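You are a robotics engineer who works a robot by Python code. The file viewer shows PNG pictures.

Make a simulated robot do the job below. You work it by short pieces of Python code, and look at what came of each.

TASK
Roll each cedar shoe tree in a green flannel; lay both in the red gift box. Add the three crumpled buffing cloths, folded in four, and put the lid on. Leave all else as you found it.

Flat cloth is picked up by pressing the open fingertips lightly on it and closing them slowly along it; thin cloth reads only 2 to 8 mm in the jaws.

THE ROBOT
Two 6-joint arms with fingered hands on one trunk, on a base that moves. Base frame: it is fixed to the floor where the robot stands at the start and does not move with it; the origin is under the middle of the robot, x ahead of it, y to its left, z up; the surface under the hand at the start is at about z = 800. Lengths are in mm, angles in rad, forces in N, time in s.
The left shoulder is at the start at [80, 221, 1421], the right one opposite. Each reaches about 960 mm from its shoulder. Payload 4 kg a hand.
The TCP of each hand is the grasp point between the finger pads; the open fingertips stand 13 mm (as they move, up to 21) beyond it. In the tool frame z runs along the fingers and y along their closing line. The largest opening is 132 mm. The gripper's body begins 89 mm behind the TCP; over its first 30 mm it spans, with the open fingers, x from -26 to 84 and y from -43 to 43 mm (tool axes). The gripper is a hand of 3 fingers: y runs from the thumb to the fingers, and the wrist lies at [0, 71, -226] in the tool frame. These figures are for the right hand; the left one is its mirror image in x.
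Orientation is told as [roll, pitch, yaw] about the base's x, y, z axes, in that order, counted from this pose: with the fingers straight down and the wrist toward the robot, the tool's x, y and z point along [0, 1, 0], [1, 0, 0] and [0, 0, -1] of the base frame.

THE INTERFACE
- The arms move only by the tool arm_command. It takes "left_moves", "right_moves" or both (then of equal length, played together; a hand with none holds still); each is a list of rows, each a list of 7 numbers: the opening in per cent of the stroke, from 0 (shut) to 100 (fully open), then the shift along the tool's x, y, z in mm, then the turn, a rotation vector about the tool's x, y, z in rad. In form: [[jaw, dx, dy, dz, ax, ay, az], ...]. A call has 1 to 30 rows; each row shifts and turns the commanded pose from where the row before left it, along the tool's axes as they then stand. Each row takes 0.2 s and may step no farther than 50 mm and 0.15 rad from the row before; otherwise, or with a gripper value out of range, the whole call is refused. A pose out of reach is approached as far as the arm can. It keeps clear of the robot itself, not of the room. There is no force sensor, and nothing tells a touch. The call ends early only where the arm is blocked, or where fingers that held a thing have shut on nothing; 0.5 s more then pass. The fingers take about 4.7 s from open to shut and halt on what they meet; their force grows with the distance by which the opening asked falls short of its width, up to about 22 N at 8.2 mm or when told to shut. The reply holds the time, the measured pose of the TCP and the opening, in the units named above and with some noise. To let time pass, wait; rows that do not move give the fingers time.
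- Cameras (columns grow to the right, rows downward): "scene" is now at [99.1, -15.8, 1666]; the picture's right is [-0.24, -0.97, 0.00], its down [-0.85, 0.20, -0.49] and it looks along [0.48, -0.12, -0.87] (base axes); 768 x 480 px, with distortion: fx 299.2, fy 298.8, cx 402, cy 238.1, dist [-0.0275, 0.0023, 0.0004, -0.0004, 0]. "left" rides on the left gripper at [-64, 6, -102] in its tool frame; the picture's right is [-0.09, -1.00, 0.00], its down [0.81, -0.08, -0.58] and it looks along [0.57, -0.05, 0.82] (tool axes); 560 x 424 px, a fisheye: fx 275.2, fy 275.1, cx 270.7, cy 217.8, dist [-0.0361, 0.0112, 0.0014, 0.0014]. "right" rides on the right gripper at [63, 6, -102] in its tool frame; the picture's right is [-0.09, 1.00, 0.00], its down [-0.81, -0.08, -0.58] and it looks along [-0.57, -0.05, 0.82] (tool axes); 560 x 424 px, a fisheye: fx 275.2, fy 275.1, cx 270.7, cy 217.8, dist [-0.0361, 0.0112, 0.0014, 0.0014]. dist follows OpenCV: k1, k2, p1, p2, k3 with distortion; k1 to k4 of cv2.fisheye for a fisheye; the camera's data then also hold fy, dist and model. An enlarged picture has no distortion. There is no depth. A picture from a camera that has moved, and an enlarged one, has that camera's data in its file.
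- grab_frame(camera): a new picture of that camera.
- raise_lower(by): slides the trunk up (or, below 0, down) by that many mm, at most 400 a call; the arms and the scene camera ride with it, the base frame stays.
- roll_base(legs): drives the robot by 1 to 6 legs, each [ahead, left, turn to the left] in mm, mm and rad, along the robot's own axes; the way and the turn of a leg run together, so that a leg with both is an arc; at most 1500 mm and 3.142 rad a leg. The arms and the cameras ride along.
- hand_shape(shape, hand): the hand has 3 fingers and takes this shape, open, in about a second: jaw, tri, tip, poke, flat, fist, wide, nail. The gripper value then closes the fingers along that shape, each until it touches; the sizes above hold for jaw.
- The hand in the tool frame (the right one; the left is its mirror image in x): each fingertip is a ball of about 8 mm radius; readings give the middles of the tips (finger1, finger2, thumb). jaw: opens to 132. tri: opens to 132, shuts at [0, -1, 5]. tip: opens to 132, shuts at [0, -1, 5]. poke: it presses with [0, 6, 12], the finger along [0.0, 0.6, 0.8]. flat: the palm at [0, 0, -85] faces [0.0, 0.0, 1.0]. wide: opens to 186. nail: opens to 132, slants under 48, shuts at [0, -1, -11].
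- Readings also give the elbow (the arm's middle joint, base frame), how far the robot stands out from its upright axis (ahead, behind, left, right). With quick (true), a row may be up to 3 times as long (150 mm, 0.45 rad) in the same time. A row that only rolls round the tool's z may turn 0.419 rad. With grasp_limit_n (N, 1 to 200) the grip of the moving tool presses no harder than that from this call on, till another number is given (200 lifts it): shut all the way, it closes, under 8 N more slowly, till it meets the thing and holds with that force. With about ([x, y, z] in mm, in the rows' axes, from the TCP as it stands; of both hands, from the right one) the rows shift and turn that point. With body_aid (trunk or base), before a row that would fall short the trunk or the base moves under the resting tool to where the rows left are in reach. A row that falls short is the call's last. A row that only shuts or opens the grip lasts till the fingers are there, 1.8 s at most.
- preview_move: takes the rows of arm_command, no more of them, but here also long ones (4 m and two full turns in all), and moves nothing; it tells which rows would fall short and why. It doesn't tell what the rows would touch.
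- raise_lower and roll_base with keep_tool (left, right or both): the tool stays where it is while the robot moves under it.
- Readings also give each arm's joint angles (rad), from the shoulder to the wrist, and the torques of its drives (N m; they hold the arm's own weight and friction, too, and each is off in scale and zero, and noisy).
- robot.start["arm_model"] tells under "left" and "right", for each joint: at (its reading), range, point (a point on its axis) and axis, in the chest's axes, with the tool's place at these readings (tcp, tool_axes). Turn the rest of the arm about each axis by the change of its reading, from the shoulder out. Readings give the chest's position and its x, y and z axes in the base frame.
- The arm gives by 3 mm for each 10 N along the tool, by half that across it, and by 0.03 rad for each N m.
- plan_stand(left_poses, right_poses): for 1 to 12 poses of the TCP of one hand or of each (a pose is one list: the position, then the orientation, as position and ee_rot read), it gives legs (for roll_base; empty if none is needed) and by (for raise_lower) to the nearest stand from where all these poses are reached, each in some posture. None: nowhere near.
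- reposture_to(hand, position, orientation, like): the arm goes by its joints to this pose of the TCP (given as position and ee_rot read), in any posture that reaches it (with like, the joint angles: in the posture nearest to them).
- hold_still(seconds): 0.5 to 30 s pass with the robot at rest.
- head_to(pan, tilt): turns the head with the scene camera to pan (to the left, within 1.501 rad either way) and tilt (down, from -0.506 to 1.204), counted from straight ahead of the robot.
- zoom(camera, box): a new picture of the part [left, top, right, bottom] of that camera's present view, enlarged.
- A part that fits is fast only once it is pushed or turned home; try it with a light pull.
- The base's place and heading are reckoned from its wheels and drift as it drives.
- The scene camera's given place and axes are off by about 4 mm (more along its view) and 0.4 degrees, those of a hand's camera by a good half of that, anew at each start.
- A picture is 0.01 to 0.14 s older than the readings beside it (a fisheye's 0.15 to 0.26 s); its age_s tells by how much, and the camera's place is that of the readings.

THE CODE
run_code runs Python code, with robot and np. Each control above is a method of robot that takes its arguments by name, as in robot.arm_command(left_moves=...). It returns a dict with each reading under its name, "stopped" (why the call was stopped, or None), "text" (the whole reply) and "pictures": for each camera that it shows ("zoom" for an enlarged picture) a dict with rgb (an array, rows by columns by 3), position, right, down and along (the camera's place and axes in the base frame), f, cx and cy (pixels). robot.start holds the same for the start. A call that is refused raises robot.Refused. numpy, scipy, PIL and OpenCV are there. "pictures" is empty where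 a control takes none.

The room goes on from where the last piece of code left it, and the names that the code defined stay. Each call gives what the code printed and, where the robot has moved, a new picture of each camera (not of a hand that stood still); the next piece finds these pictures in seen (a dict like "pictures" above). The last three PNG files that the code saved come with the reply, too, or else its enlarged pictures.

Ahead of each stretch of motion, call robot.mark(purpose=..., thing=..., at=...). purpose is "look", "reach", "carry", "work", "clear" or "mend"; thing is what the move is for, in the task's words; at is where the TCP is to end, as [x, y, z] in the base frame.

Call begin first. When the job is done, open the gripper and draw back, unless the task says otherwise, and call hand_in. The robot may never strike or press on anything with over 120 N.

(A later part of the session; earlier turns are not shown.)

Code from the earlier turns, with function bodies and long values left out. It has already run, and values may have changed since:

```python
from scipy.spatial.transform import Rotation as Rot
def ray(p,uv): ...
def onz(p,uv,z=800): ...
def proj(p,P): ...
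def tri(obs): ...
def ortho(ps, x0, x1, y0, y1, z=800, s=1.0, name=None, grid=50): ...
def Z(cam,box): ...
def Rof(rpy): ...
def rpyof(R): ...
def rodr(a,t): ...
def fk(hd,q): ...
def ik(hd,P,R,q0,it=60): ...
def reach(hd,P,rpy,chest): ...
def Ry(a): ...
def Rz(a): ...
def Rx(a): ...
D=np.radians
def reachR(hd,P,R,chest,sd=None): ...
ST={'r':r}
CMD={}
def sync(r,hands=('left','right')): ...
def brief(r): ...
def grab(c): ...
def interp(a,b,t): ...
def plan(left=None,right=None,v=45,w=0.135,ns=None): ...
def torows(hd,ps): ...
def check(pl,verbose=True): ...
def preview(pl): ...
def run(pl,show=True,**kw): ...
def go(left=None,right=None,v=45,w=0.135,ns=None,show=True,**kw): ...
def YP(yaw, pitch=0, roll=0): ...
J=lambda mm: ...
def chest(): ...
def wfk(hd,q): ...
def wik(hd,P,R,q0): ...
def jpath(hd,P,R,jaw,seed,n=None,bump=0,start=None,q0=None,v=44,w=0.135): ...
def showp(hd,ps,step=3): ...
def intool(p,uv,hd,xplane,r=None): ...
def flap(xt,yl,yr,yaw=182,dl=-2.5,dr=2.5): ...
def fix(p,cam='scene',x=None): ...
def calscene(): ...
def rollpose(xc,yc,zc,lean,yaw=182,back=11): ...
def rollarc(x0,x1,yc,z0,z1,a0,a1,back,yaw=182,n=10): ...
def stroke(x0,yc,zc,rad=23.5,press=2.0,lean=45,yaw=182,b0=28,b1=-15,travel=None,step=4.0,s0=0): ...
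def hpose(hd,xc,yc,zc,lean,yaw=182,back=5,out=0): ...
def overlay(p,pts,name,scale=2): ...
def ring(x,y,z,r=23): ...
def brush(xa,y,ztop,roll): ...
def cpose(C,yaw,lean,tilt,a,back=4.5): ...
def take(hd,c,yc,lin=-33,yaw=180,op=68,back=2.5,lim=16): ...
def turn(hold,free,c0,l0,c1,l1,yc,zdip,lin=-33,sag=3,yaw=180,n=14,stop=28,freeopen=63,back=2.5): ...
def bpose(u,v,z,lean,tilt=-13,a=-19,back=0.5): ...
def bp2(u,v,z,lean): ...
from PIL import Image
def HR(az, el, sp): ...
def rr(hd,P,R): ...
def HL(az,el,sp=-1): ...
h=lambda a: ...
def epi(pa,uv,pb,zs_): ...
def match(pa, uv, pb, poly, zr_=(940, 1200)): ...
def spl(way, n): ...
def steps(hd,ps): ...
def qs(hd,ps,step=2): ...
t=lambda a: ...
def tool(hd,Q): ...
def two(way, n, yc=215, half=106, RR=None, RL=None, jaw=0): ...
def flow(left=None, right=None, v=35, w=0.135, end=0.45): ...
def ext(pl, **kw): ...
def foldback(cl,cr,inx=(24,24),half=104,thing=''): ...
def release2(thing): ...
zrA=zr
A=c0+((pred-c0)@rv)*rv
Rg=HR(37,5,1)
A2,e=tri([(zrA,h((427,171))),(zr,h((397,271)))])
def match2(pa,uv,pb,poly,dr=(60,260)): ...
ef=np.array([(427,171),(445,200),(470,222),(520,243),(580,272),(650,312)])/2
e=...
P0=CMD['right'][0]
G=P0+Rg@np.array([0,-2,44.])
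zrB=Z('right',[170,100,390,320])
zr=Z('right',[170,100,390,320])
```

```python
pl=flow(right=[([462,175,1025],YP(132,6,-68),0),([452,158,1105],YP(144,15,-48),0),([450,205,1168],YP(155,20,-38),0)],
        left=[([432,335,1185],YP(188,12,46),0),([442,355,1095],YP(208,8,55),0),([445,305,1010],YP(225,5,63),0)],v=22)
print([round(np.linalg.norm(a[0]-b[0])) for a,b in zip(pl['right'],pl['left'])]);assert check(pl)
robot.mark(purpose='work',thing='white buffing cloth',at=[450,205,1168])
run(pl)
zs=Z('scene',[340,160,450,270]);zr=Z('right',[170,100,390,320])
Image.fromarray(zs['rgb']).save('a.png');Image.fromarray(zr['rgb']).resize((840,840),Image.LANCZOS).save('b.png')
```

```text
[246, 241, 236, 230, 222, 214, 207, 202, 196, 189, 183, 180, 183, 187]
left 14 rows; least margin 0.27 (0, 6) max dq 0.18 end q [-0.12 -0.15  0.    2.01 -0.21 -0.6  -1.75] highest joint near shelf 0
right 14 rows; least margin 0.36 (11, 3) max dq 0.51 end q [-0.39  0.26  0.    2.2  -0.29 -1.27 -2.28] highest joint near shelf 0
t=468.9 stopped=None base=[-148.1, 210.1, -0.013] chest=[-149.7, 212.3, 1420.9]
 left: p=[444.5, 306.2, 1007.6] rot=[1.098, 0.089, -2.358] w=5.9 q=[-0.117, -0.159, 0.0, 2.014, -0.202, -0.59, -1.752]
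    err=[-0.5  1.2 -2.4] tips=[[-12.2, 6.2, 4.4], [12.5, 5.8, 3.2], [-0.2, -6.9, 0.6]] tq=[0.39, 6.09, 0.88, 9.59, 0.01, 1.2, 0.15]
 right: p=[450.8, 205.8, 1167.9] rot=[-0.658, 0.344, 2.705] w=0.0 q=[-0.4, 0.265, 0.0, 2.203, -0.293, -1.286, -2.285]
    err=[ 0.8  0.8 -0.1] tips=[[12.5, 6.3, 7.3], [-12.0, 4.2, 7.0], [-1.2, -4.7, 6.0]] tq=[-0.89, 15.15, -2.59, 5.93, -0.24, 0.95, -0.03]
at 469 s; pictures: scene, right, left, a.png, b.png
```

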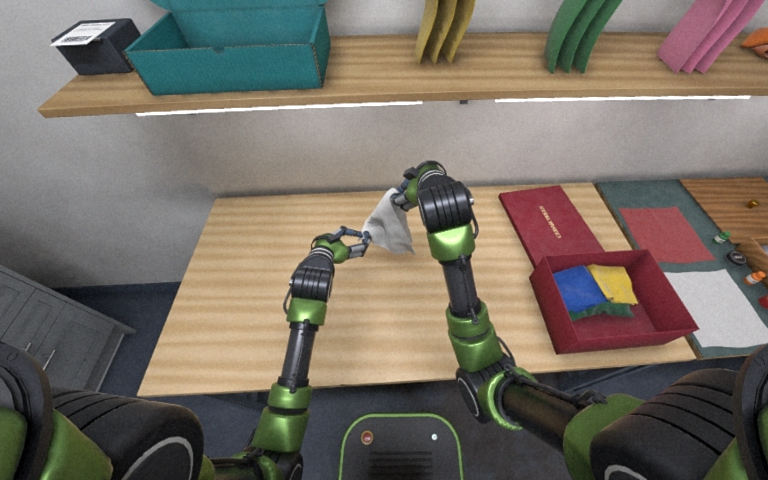

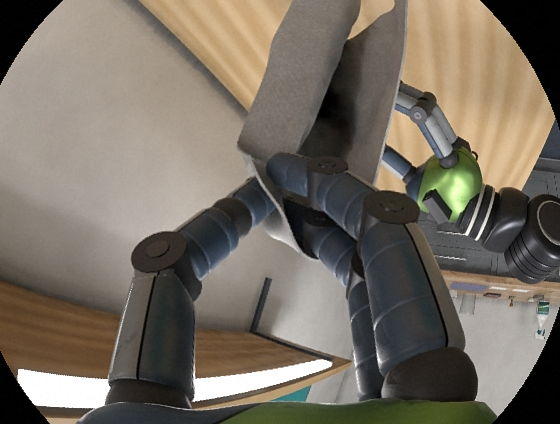

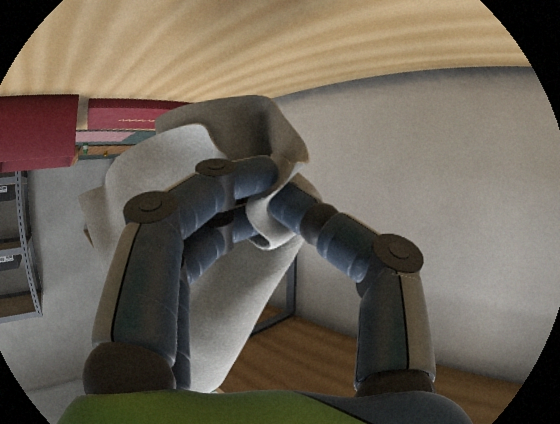

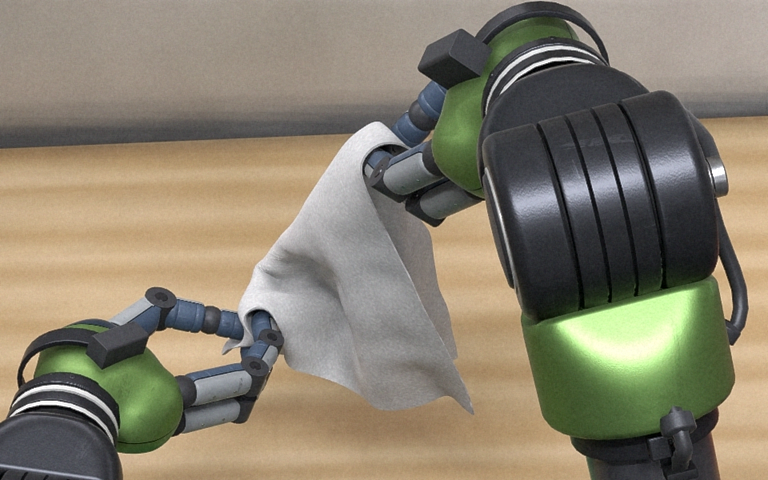

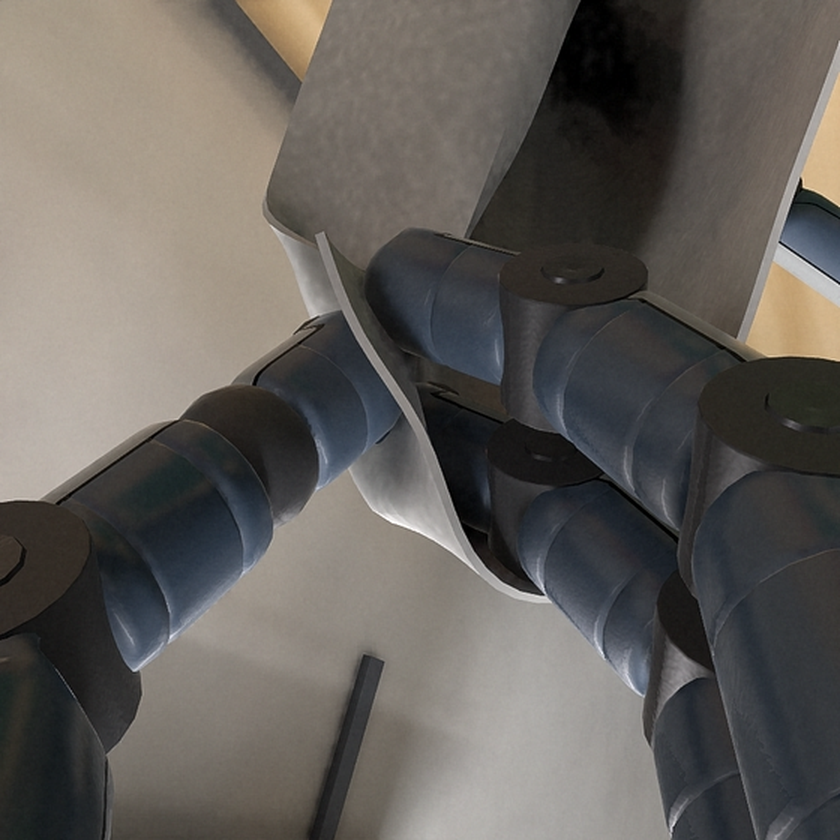

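```python
robot.mark(purpose='clear',thing='white buffing cloth',at=[365,335,975])
go(left=[([446,290,1000],None,0),(None,None,J(22))],show=False)
pl=flow(left=[([420,320,995],YP(225,3,66),J(30)),([365,335,975],HR(-46,-21,-1),J(36))],v=22)
assert check(pl);run(pl);r=robot.hold_still(seconds=0.8);ST['r']=r
zs=Z('scene',[345,175,440,280]);zl=Z('left',[140,20,420,380])
Image.fromarray(zs['rgb']).resize((1536,960),Image.LANCZOS).save('a.png');Image.fromarray(zl['rgb']).resize((1120,1120),Image.LANCZOS).save('b.png')
```

```text
left 6 rows; least margin 0.51 (5, 3) max dq 0.1 end q [ 0.03 -0.38  0.    2.06  0.23 -0.39 -2.05] highest joint near shelf 0
t=471.7 stopped=None base=[-148.1, 210.1, -0.013] chest=[-150.3, 212.4, 1420.9]
 left: p=[364.8, 337.1, 973.3] rot=[1.203, -0.002, -2.374] w=34.3 q=[0.04, -0.389, 0.0, 2.058, 0.26, -0.389, -2.082]
    err=[-0.2  2.1 -1.7] tips=[[-12.7, 26.1, 6.0], [11.7, 25.7, 5.6], [0.6, -26.8, 3.7]] tq=[0.49, 1.66, 0.93, 9.47, 0.23, 1.22, 0.17]
 right: p=[450.4, 206.1, 1167.5] rot=[-0.658, 0.344, 2.705] w=0.0 q=[-0.4, 0.265, 0.0, 2.201, -0.293, -1.285, -2.285]
    err=[ 0.4  1.1 -0.5] tips=[[12.5, 6.3, 7.3], [-12.0, 4.2, 7.0], [0.1, -5.6, 4.9]] tq=[0.1, 15.65, -2.77, 5.33, -0.17, 0.91, -0.09]
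at 473 s; pictures: scene, left, a.png, b.png
```

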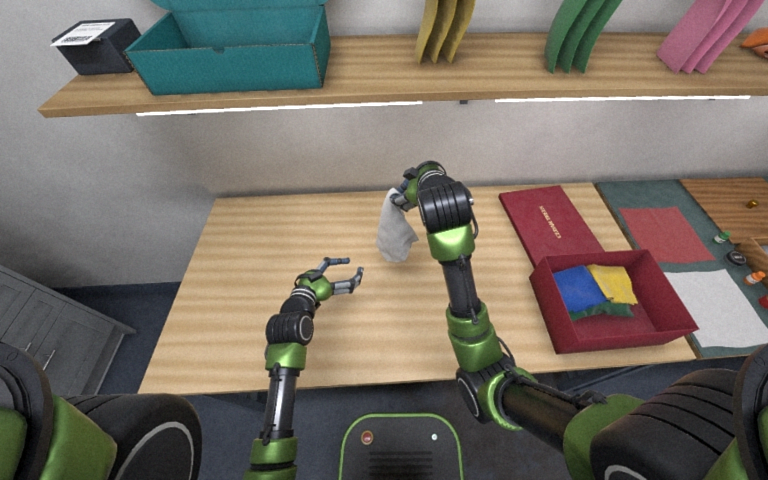

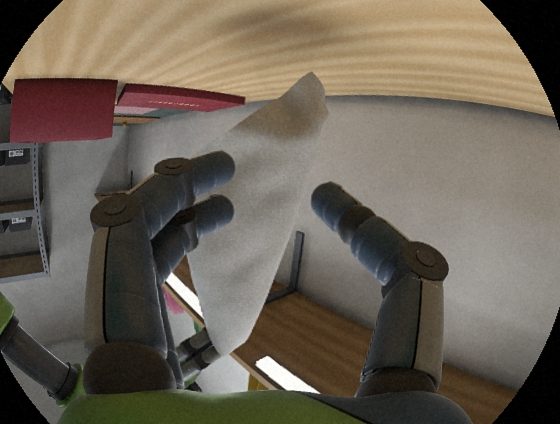

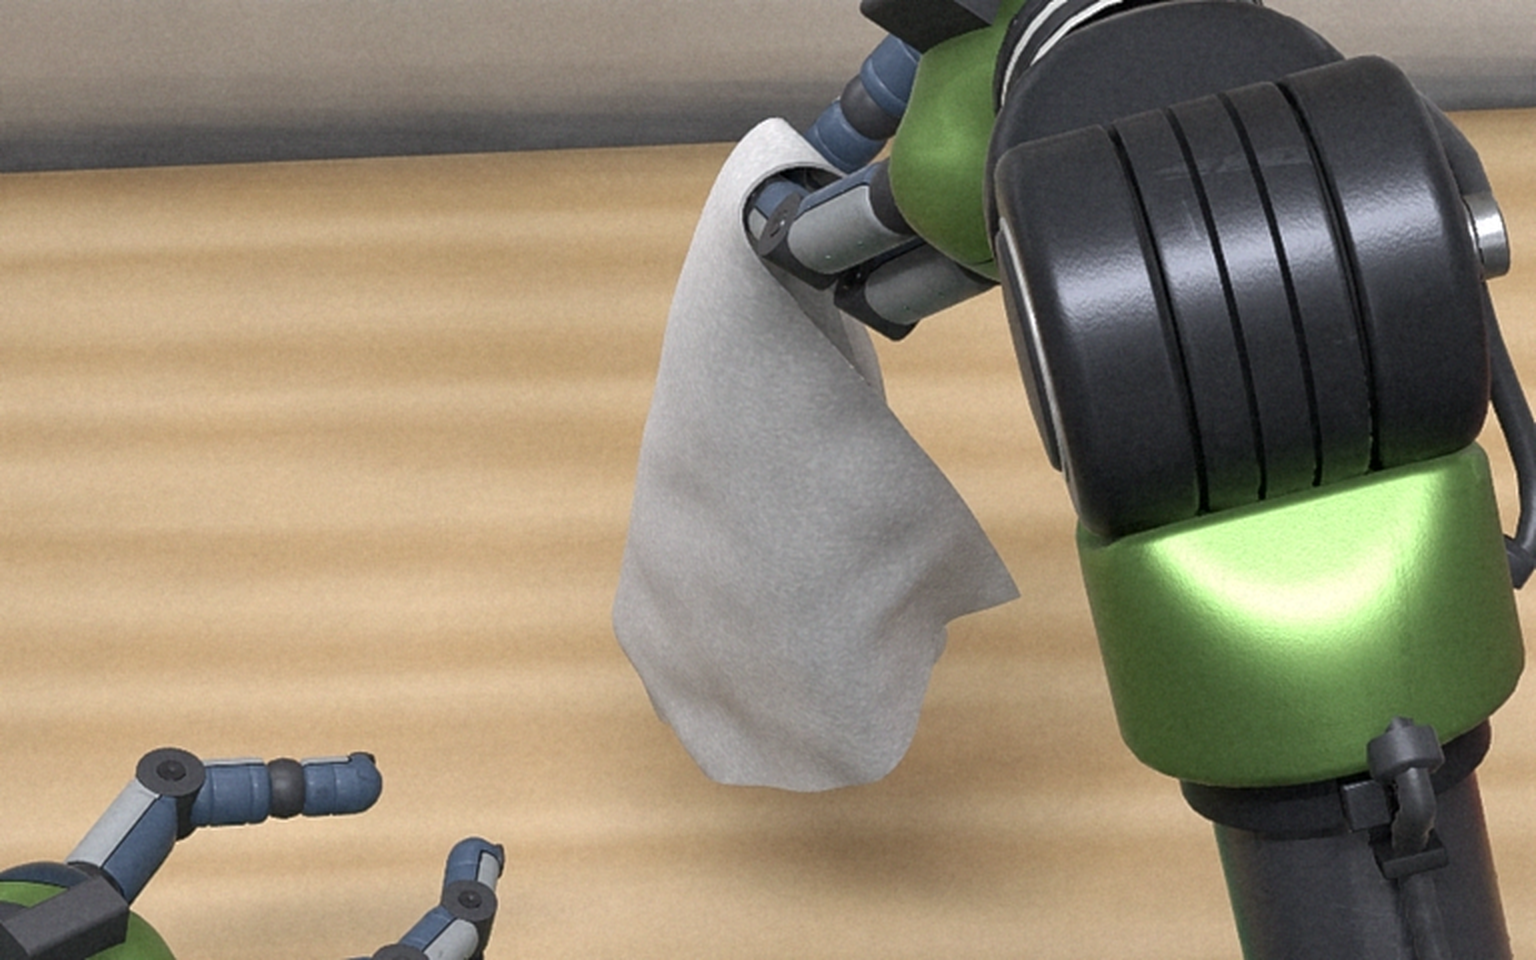

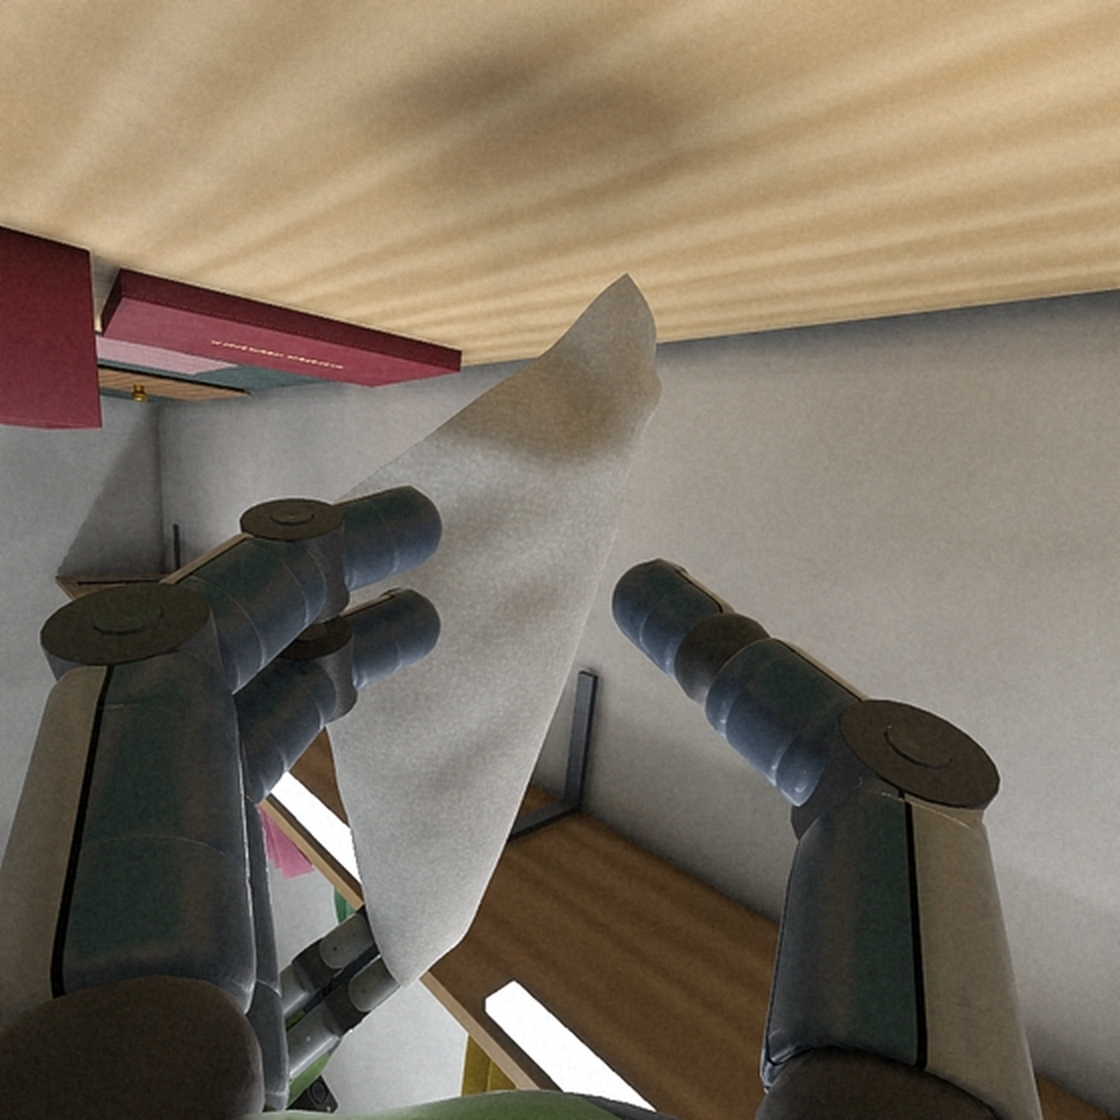

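```python
zsf=fix(zs);Pr=np.array(ST['r']['right_position'])
for z in (960,980,1000): Q=onz(zsf,h((1020,597)),z);print(Q.round(),np.linalg.norm(Q-Pr).round())
zr=Z('right',[200,0,440,200]);Image.fromarray(zr['rgb']).save('a.png')
for P in ([470,200,1150],[480,130,1150]):
 for yaw in (50,65,80):
  for pt,ro in ((20,-38),(10,-50),(0,-60)):
    print(P,yaw,pt,ro,[(np.round(q,2).tolist(),round(m,2)) for q,m in rr('right',P,YP(yaw,pt,ro))])
for az in (-20,-5,10):
    print('L',az,[(np.round(q,2).tolist(),round(m,2)) for q,m in rr('left',[420,200,980],HR(az,-20,-1))])
```

```text
[460. 145. 960.] 217.0
[446. 147. 980.] 197.0
[ 432.  148. 1000.] 178.0
[470, 200, 1150] 50 20 -38 []
[470, 200, 1150] 50 10 -50 []
[470, 200, 1150] 50 0 -60 []
[470, 200, 1150] 65 20 -38 []
[470, 200, 1150] 65 10 -50 []
[470, 200, 1150] 65 0 -60 []
[470, 200, 1150] 80 20 -38 []
[470, 200, 1150] 80 10 -50 [([-0.71, 0.5, 0.0, 1.7, -1.36, -1.94, -1.17], np.float64(0.06))]
[470, 200, 1150] 80 0 -60 [([-0.72, 0.4, 0.0, 1.8, -1.29, -1.86, -0.93], np.float64(0.14))]
[480, 130, 1150] 50 20 -38 []
[480, 130, 1150] 50 10 -50 []
[480, 130, 1150] 50 0 -60 []
[480, 130, 1150] 65 20 -38 []
[480, 130, 1150] 65 10 -50 []
[480, 130, 1150] 65 0 -60 [([-0.62, 0.44, 0.0, 1.74, -1.37, -1.99, -0.87], np.float64(0.02))]
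[480, 130, 1150] 80 20 -38 [([-0.59, 0.55, 0.0, 1.66, -1.4, -1.96, -1.47], np.float64(0.05))]
[480, 130, 1150] 80 10 -50 [([-0.59, 0.42, 0.0, 1.83, -1.31, -1.86, -1.25], np.float64(0.15))]
[480, 130, 1150] 80 0 -60 [([-0.58, 0.33, 0.0, 1.92, -1.23, -1.78, -1.01], np.float64(0.23))]
L -20 [([-0.69, -0.08, 0.0, 1.8, -1.21, -1.15, -0.52], np.float64(0.76))]
L -5 [([-0.8, 0.03, 0.0, 1.68, -1.29, -1.49, -0.4], np.float64(0.52)), ([-0.8, 0.03, 0.0, 1.68, 1.85, 1.49, 2.75], np.float64(0.26))]
L 10 [([-0.85, 0.18, 0.0, 1.5, -1.32, -1.78, -0.28], np.float64(0.23)), ([-0.85, 0.18, 0.0, 1.5, 1.82, 1.78, 2.86], np.float64(0.14))]
at 475 s; pictures: a.png
```

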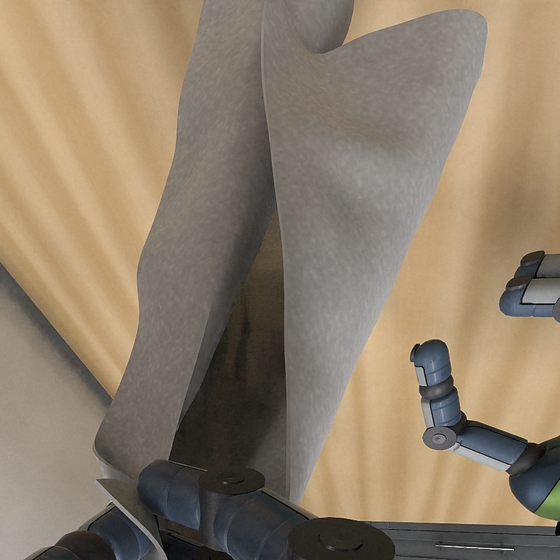

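```python
pl=flow(right=[([455,160,1162],YP(165,22,14),0)],v=20,w=0.1)
print(check(pl));qs('right',pl['right'],3)
robot.mark(purpose='work',thing='white buffing cloth',at=[455,160,1162])
run(pl,False);r=robot.hold_still(seconds=0.6);ST['r']=r
zs=Z('scene',[360,175,455,280]);zl=Z('left',[100,20,380,380])
Image.fromarray(zs['rgb']).save('a.png');Image.fromarray(zl['rgb']).resize((1120,1120),Image.LANCZOS).save('b.png')
```

```text
right 9 rows; least margin 0.24 (8, 6) max dq 0.07 end q [-0.58  0.52  0.    1.88 -0.88 -1.59 -2.76] highest joint near shelf 0
True
right 0 [ 451.  200. 1167.] [-0.42  0.3   0.    2.18 -0.35 -1.34 -2.34] 0.0 wrist [ 280.  144. 1321.]
right 3 [ 452.  185. 1165.] [-0.49  0.4   0.    2.1  -0.55 -1.49 -2.51] 0.0 wrist [ 294.  183. 1341.]
right 6 [ 454.  170. 1163.] [-0.55  0.48  0.    1.97 -0.75 -1.57 -2.67] 0.0 wrist [ 313.  224. 1345.]
right 8 [ 455.  160. 1162.] [-0.58  0.52  0.    1.88 -0.88 -1.59 -2.76] 0.0 wrist [ 327.  251. 1339.]
at 478 s; pictures: scene, right, a.png, b.png
```

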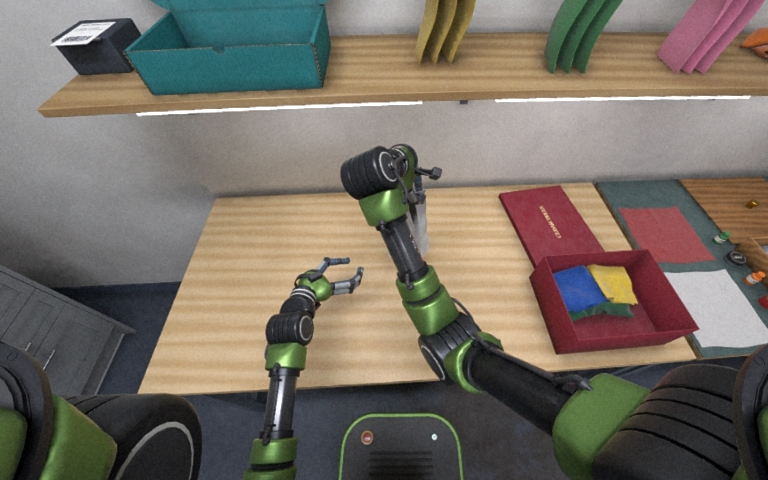

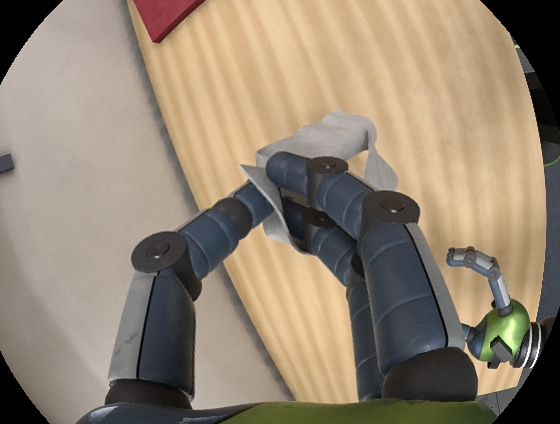

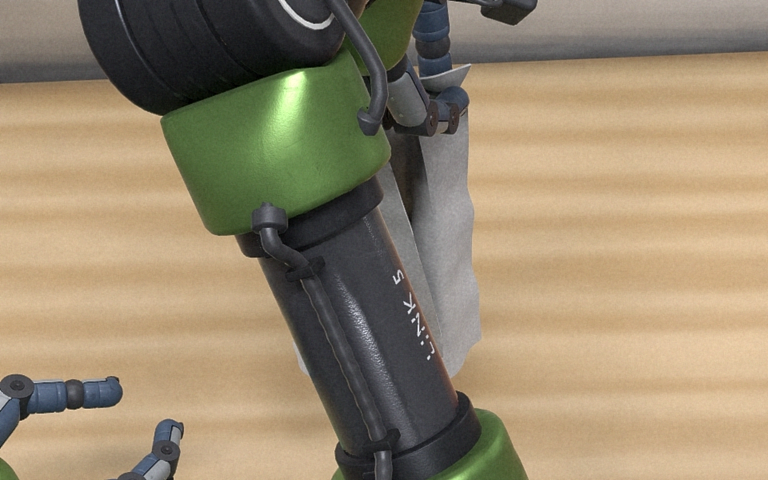

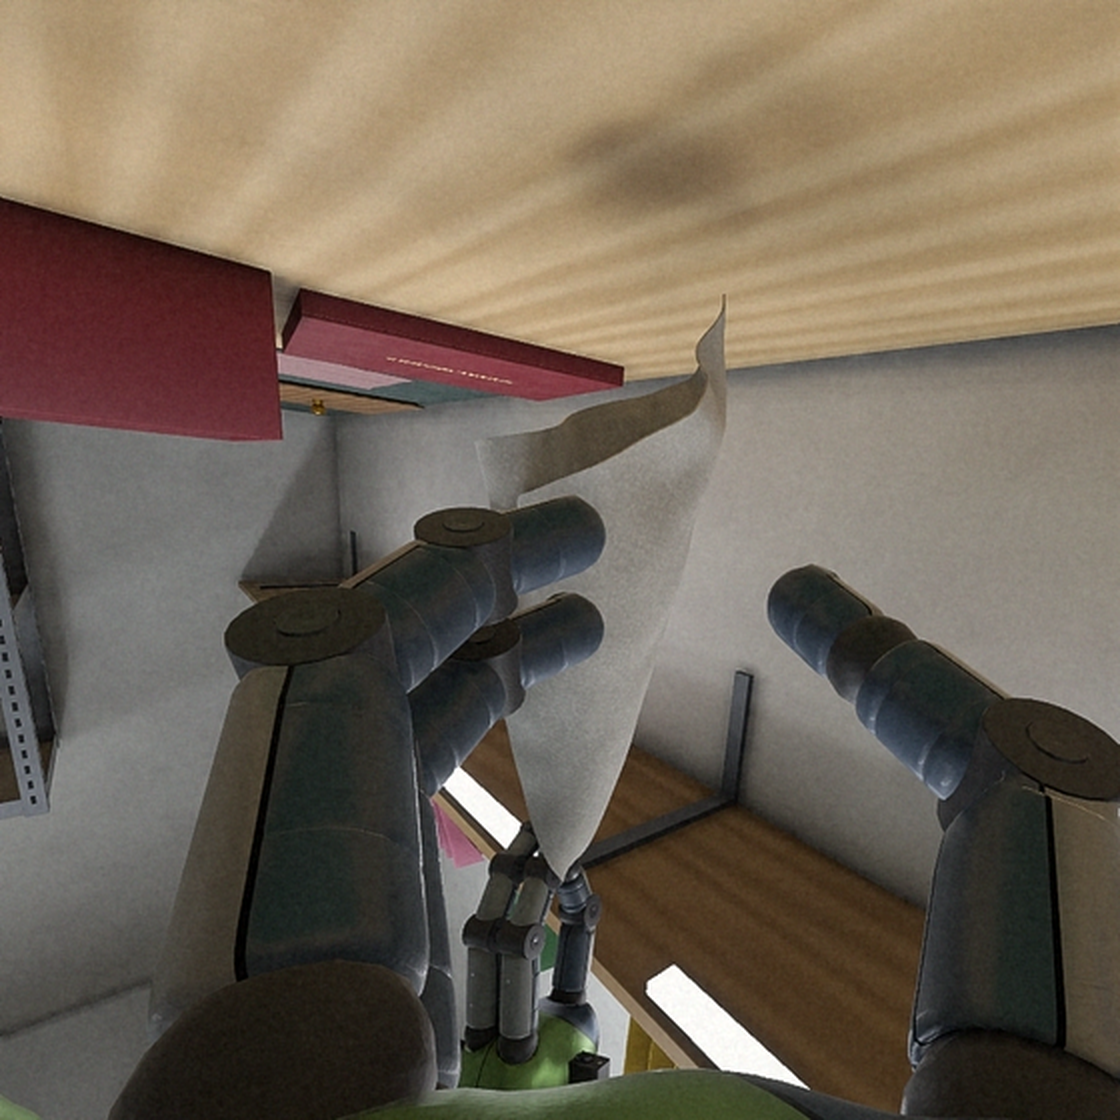

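```python
zr=Z('right',[300,95,420,215]);zl=Z('left',[160,80,300,220]);zs=Z('scene',[385,215,440,270])
Image.fromarray(zr['rgb']).resize((1120,1120),Image.LANCZOS).save('a.png');Image.fromarray(zl['rgb']).resize((1120,1120),Image.LANCZOS).save('b.png');Image.fromarray(zs['rgb']).save('c.png')
```

```text
at 480 s; pictures: a.png, b.png, c.png
```

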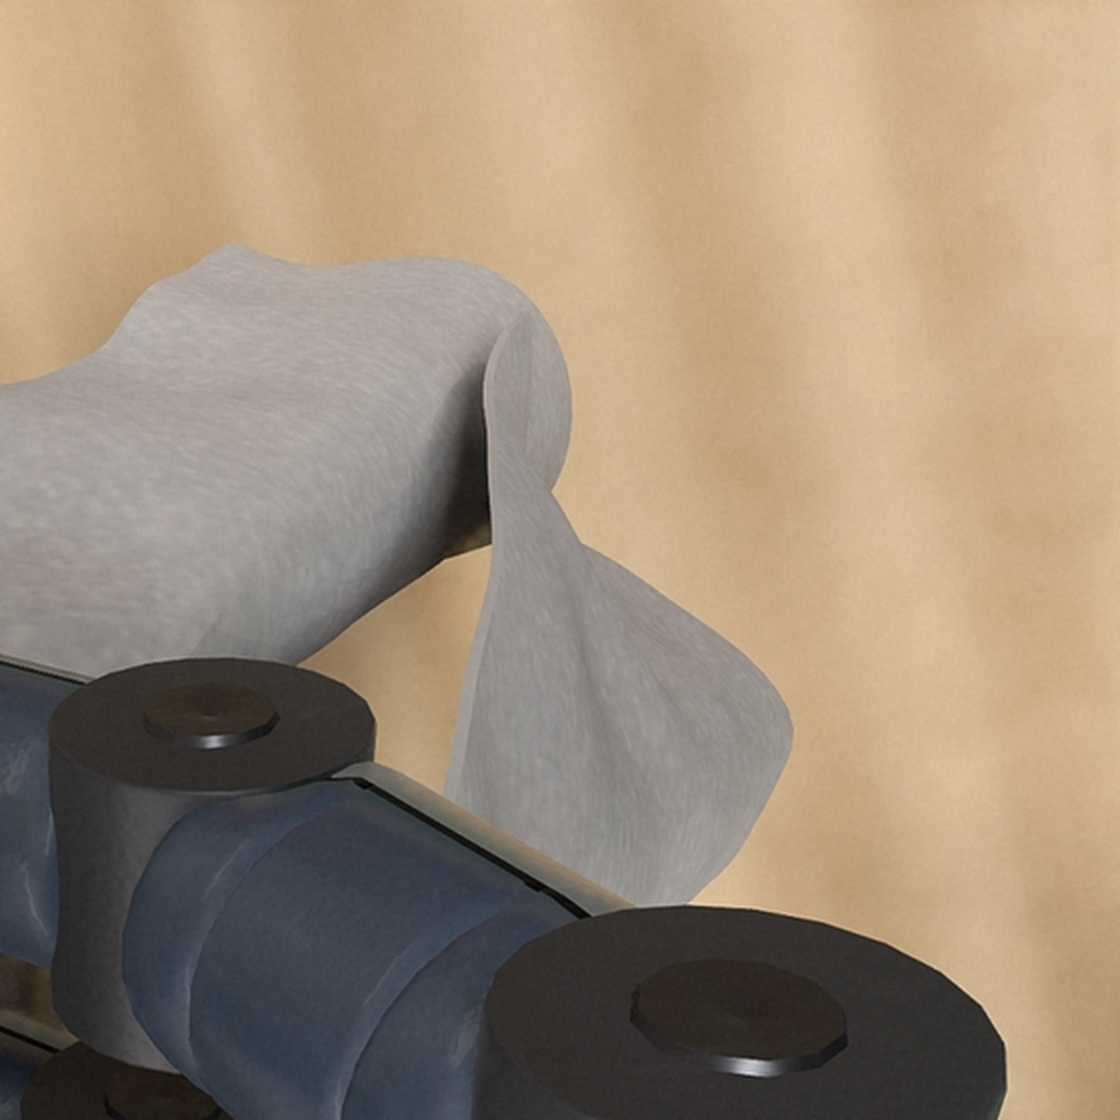

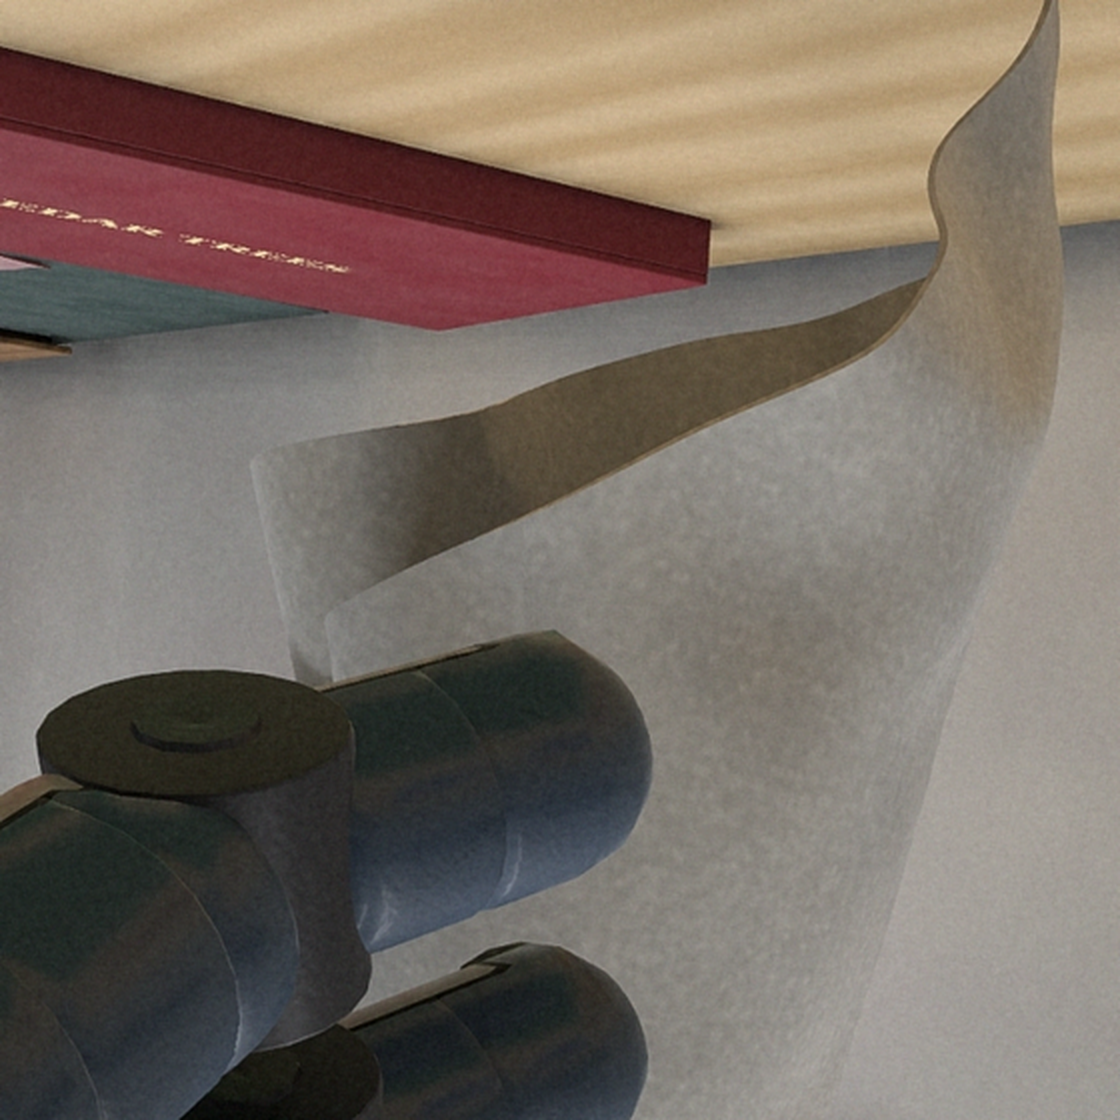

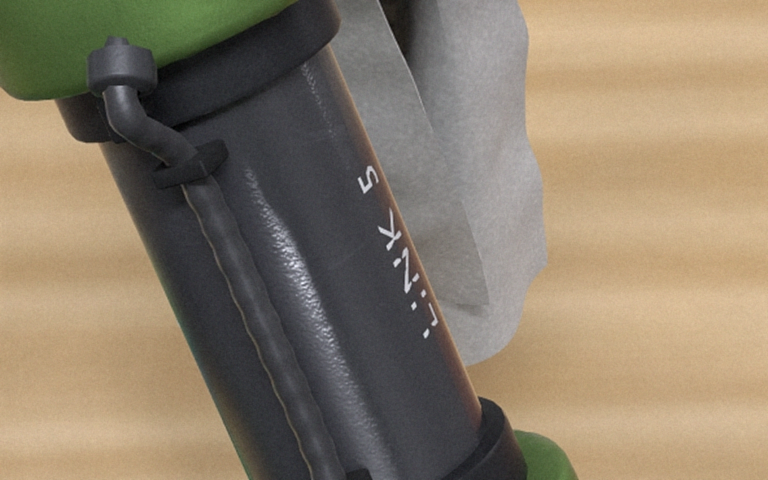

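```python
zsf=fix(zs)
N,e=tri([(zr,h((527,308))),(zsf,(489,306))]);print('N',N,e)
M,e=tri([(zr,h((236,243))),(zsf,(547,265))]);print('M',M,e)
er=np.array([(527,308),(497,345),(485,385),(490,450),(496,560),(480,650),(455,790)])/2
for s in ((482,270),(470,225),(455,185),(437,140),(420,95),(400,45)): print('edge',match(zsf,s,zr,er,(950,1160)))
lo=np.array([(330,615),(400,575),(500,530),(600,480),(720,420),(860,360),(920,290),(935,180)])/2
for s in ((553,490),(580,545),(700,625),(770,685),(793,740)): print('low',s,match2(zr,h(s),zl,lo,(200,400)))
mf=np.array([(250,460),(300,440),(400,425),(480,410),(600,365),(800,322),(920,280)])/2
for s in ((420,255),(520,288),(570,400),(555,485)): print('Mflute',s,match2(zr,h(s),zl,mf,(200,400)))
```

```text
N [420.3  135.18 968.31] [0.2, 0.2]
M [460.22 110.7  932.97] [0.1, 0.1]
edge (array([423.63, 138.42, 984.33]), np.float64(0.4))
edge (array([ 423.72,  143.72, 1009.37]), np.float64(0.7))
edge (array([ 422.82,  149.67, 1031.98]), np.float64(1.0))
edge (array([ 421.55,  156.41, 1056.62]), np.float64(0.8))
edge (array([ 422.51,  162.31, 1077.21]), np.float64(0.4))
edge (array([ 423.62,  168.88, 1099.02]), np.float64(1.4))
low (553, 490) (array([423.32, 159.39, 954.04]), np.float64(3.3))
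low (580, 545) (array([421.64, 167.97, 952.58]), np.float64(0.5))
low (700, 625) (array([408.9 , 183.38, 953.73]), np.float64(6.4))
low (770, 685) (array([401.95, 194.13, 953.78]), np.float64(9.7))
low (793, 740) (array([400.58, 202.62, 953.34]), np.float64(0.9))
Mflute (420, 255) (array([435.6 , 121.93, 929.36]), np.float64(0.6))
Mflute (520, 288) (array([423.07, 131.48, 932.41]), np.float64(9.1))
Mflute (570, 400) (array([419.96, 149.02, 931.76]), np.float64(0.1))
Mflute (555, 485) (array([424.82, 160.4 , 928.6 ]), np.float64(0.7))
at 480 s; pictures: none, as the robot has not moved
```

```python
def HRo(az,el,rho): return HR(az,el,1)@Rot.from_rotvec([0,0,-D(rho)]).as_matrix()
print(HRo(20,-50,60)[:,1],HRo(20,-50,-60)[:,1])
for az,el,rho in ((10,-52,40),(15,-48,0),(20,-46,-40),(20,-46,-65),(25,-42,-65)):
    R=HRo(az,el,rho);print(az,el,rho,'y',R[:,1].round(2),'up',(-R[:,0]).round(2),[(np.round(q,2).tolist(),round(m,2)) for q,m in rr('right',[455,150,1160],R)])
```

```text
[-0.79  0.24 -0.56] [0.45 0.7  0.56]
10 -52 40 y [-0.63  0.67 -0.4 ] up [0.48 0.74 0.47] [([-0.49, 0.29, 0.0, 2.15, -0.8, -1.44, -2.1], np.float64(0.41))]
15 -48 0 y [-0.26  0.97  0.  ] up [0.72 0.19 0.67] [([-0.48, 0.36, 0.0, 2.11, -0.86, -1.79, -1.58], np.float64(0.22))]
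20 -46 -40 y [0.17 0.88 0.45] up [ 0.74 -0.42  0.53] []
20 -46 -65 y [0.47 0.62 0.63] up [ 0.6  -0.75  0.29] []
25 -42 -65 y [0.37 0.64 0.67] up [ 0.64 -0.7   0.31] []
at 480 s; pictures: none, as the robot has not moved
```

```python
for az,el,rho in ((20,-40,10),(20,-30,-30),(20,-22,-60),(20,-18,-70),(15,-22,-70),(10,-25,-75)):
  for P in ([455,150,1160],[480,120,1150]):
    R=HRo(az,el,rho);print(az,el,rho,P,'y',R[:,1].round(2),'up',(-R[:,0]).round(2),[(np.round(q,2).tolist(),round(m,2)) for q,m in rr('right',P,R)])
```

```text
20 -40 10 [455, 150, 1160] y [-0.44  0.89 -0.13] up [0.54 0.38 0.75] [([-0.46, 0.22, 0.0, 2.2, -0.77, -1.49, -1.64], np.float64(0.36))]
20 -40 10 [480, 120, 1150] y [-0.44  0.89 -0.13] up [0.54 0.38 0.75] [([-0.36, 0.23, 0.0, 2.15, -0.7, -1.41, -1.66], np.float64(0.41))]
20 -30 -30 [455, 150, 1160] y [-0.06  0.9   0.43] up [ 0.58 -0.32  0.75] [([-0.44, 0.24, 0.0, 2.2, -0.65, -1.78, -1.01], np.float64(0.22))]
20 -30 -30 [480, 120, 1150] y [-0.06  0.9   0.43] up [ 0.58 -0.32  0.75] [([-0.34, 0.25, 0.0, 2.15, -0.59, -1.71, -1.04], np.float64(0.29))]
20 -22 -60 [455, 150, 1160] y [0.13 0.58 0.8 ] up [ 0.47 -0.75  0.46] [([-0.37, 0.22, 0.0, 2.23, -0.35, -1.87, -0.51], np.float64(0.13))]
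20 -22 -60 [480, 120, 1150] y [0.13 0.58 0.8 ] up [ 0.47 -0.75  0.46] [([-0.27, 0.23, 0.0, 2.17, -0.29, -1.81, -0.56], np.float64(0.2))]
20 -18 -70 [455, 150, 1160] y [0.16 0.42 0.89] up [ 0.42 -0.85  0.33] [([-0.34, 0.18, 0.0, 2.25, -0.22, -1.83, -0.35], np.float64(0.18))]
20 -18 -70 [480, 120, 1150] y [0.16 0.42 0.89] up [ 0.42 -0.85  0.33] [([-0.24, 0.2, 0.0, 2.18, -0.16, -1.77, -0.4], np.float64(0.23))]
15 -22 -70 [455, 150, 1160] y [0.25 0.42 0.87] up [ 0.37 -0.87  0.32] [([-0.38, 0.24, 0.0, 2.22, -0.3, -1.95, -0.28], np.float64(0.06))]
15 -22 -70 [480, 120, 1150] y [0.25 0.42 0.87] up [ 0.37 -0.87  0.32] [([-0.28, 0.25, 0.0, 2.16, -0.24, -1.89, -0.34], np.float64(0.12))]
10 -25 -75 [455, 150, 1160] y [0.36 0.33 0.88] up [ 0.28 -0.93  0.23] []
10 -25 -75 [480, 120, 1150] y [0.36 0.33 0.88] up [ 0.28 -0.93  0.23] [([-0.31, 0.29, 0.0, 2.14, -0.24, -1.99, -0.19], np.float64(0.02))]
at 480 s; pictures: none, as the robot has not moved
```

```python
pl=flow(right=[([462,152,1160],HRo(5,-55,42),0),([472,142,1158],HRo(18,-41,5),0),([478,135,1156],HRo(20,-30,-32),0),([482,130,1155],HRo(20,-23,-65),0)],v=20,w=0.125)
assert check(pl);qs('right',pl['right'],4)
robot.mark(purpose='work',thing='white buffing cloth',at=[482,130,1155])
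run(pl);r=robot.hold_still(seconds=0.8);ST['r']=r
zs=Z('scene',[370,170,470,280]);zl=Z('left',[100,20,380,380])
Image.fromarray(zs['rgb']).resize((1536,960),Image.LANCZOS).save('a.png');Image.fromarray(zl['rgb']).resize((1120,1120),Image.LANCZOS).save('b.png')
```

```text
right 21 rows; least margin 0.13 (20, 5) max dq 0.12 end q [-0.28  0.27  0.    2.15 -0.25 -1.88 -0.49] highest joint near shelf 0
right 0 [ 456.  159. 1162.] [-0.57  0.49  0.    1.92 -0.87 -1.58 -2.66] 0.0 wrist [ 321.  239. 1338.]
right 4 [ 460.  154. 1160.] [-0.52  0.38  0.    2.06 -0.86 -1.53 -2.22] 0.0 wrist [ 295.  199. 1324.]
right 8 [ 469.  145. 1159.] [-0.46  0.29  0.    2.13 -0.82 -1.52 -1.76] 0.0 wrist [ 283.  165. 1304.]
right 12 [ 475.  138. 1157.] [-0.41  0.27  0.    2.14 -0.72 -1.64 -1.32] 0.0 wrist [ 287.  145. 1300.]
right 16 [ 479.  134. 1156.] [-0.36  0.27  0.    2.15 -0.54 -1.79 -0.91] 0.0 wrist [ 293.  125. 1302.]
right 20 [ 482.  130. 1155.] [-0.28  0.27  0.    2.15 -0.25 -1.88 -0.49] 0.0 wrist [ 300.   96. 1302.]
t=485.1 stopped=None base=[-148.1, 210.1, -0.013] chest=[-150.1, 212.3, 1420.9]
 left: p=[364.9, 336.4, 973.5] rot=[1.203, -0.002, -2.374] w=34.3 q=[0.038, -0.389, 0.0, 2.059, 0.255, -0.389, -2.077]
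    err=[-0.1  1.4 -1.5] tips=[[-12.7, 26.1, 6.0], [11.7, 25.7, 5.6], [0.6, -26.8, 3.7]] tq=[0.11, 2.06, 0.99, 9.75, 0.18, 1.16, 0.17]
 right: p=[482.9, 130.8, 1155.0] rot=[-0.773, -0.981, 1.213] w=0.0 q=[-0.286, 0.272, 0.0, 2.159, -0.255, -1.892, -0.489]
    err=[0.9 0.8 0. ] tips=[[12.5, 6.3, 7.3], [-11.3, 3.0, 5.9], [0.1, -5.6, 4.9]] tq=[0.88, 15.38, -2.5, 6.01, -0.11, 0.68, -0.07]
at 486 s; pictures: scene, right, a.png, b.png
```

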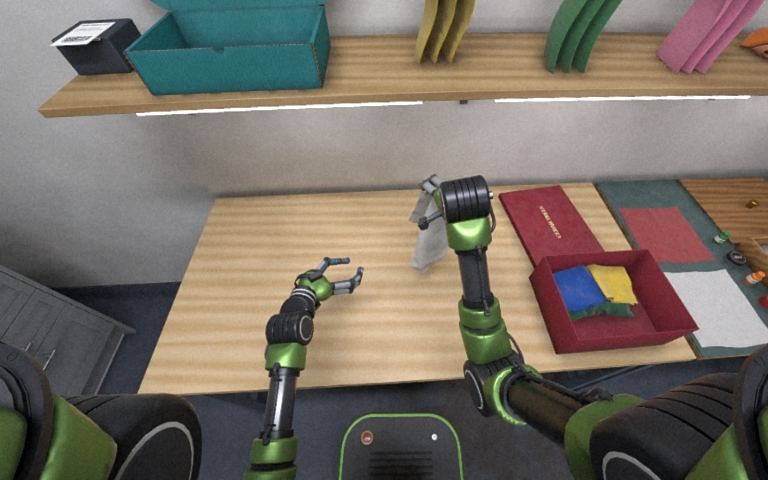

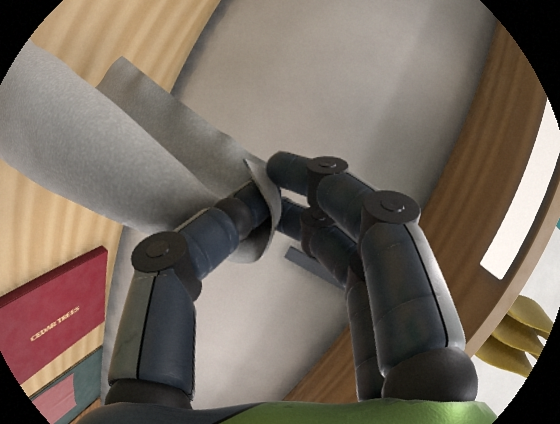

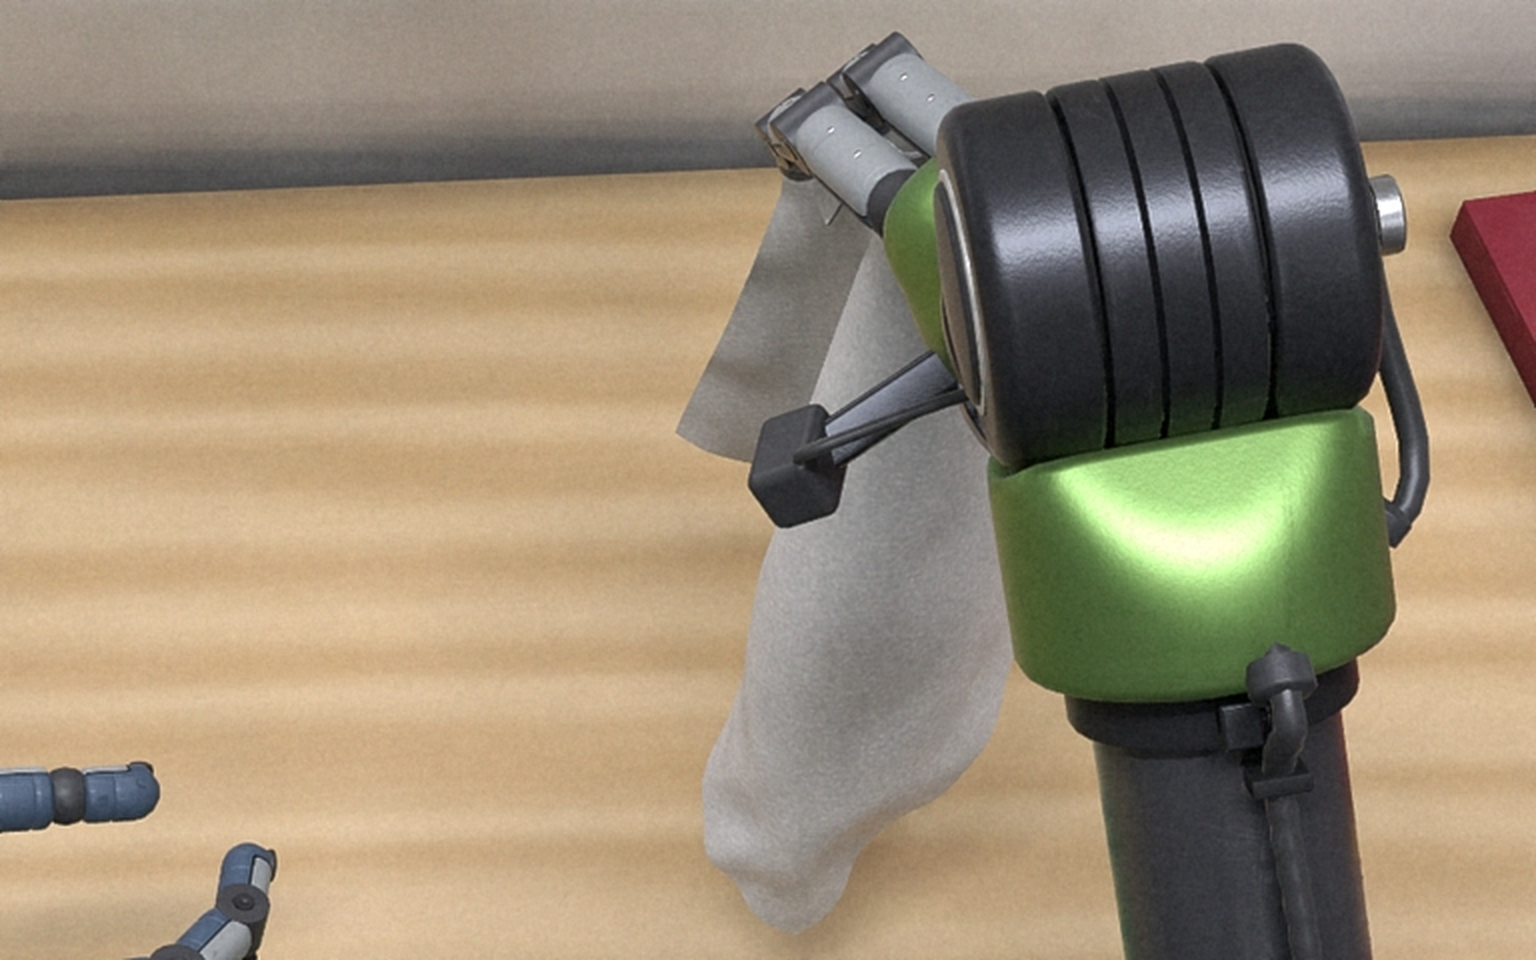

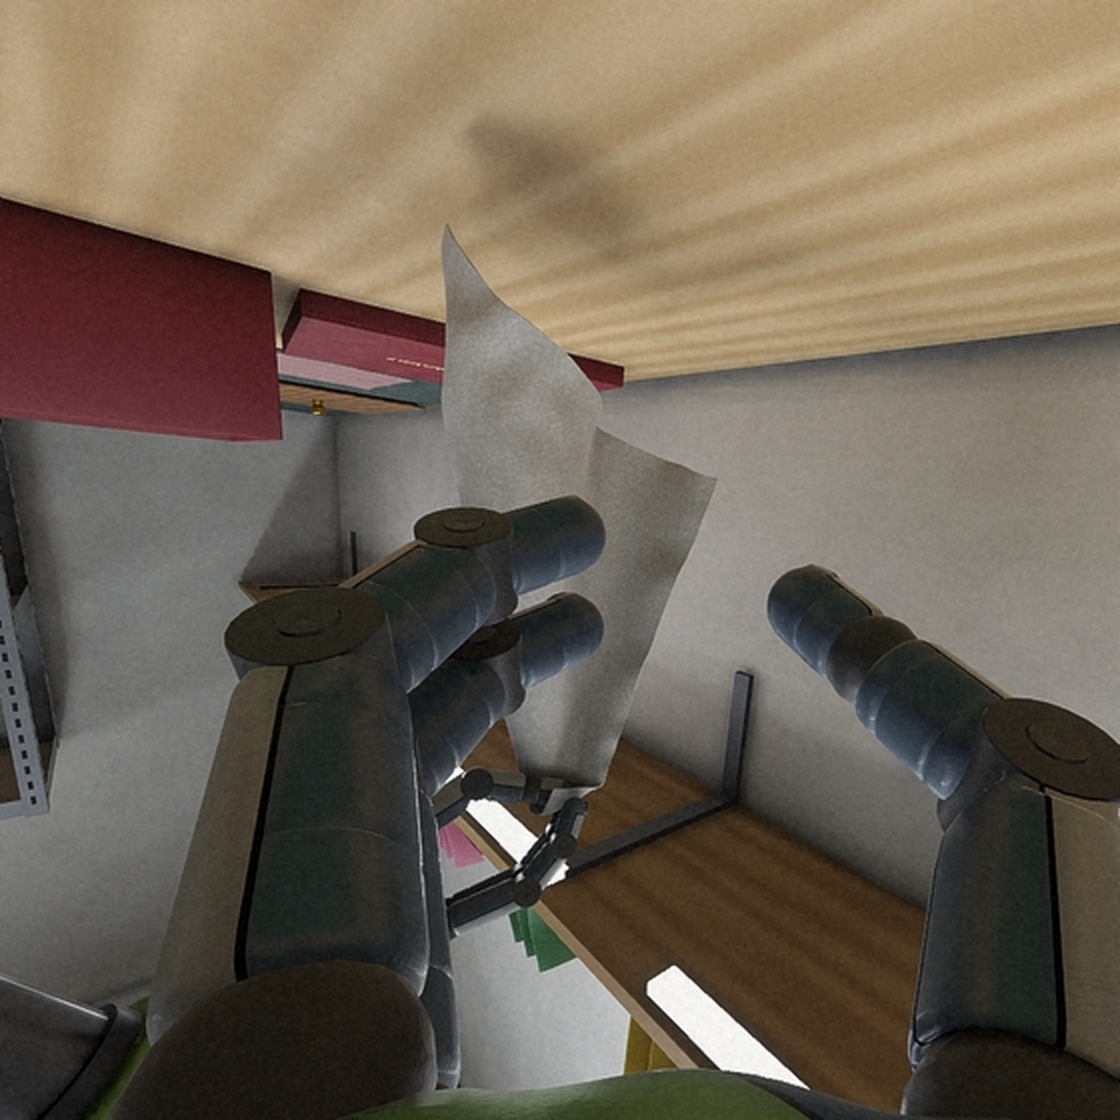

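```python
zs=Z('scene',[400,195,440,235]);zl=Z('left',[235,110,335,210]);zsf=fix(zs)
Image.fromarray(zs['rgb']).resize((1536,960),Image.LANCZOS).save('a.png');Image.fromarray(zl['rgb']).resize((1120,1120),Image.LANCZOS).save('b.png')
```

```text
at 488 s; pictures: a.png, b.png
```

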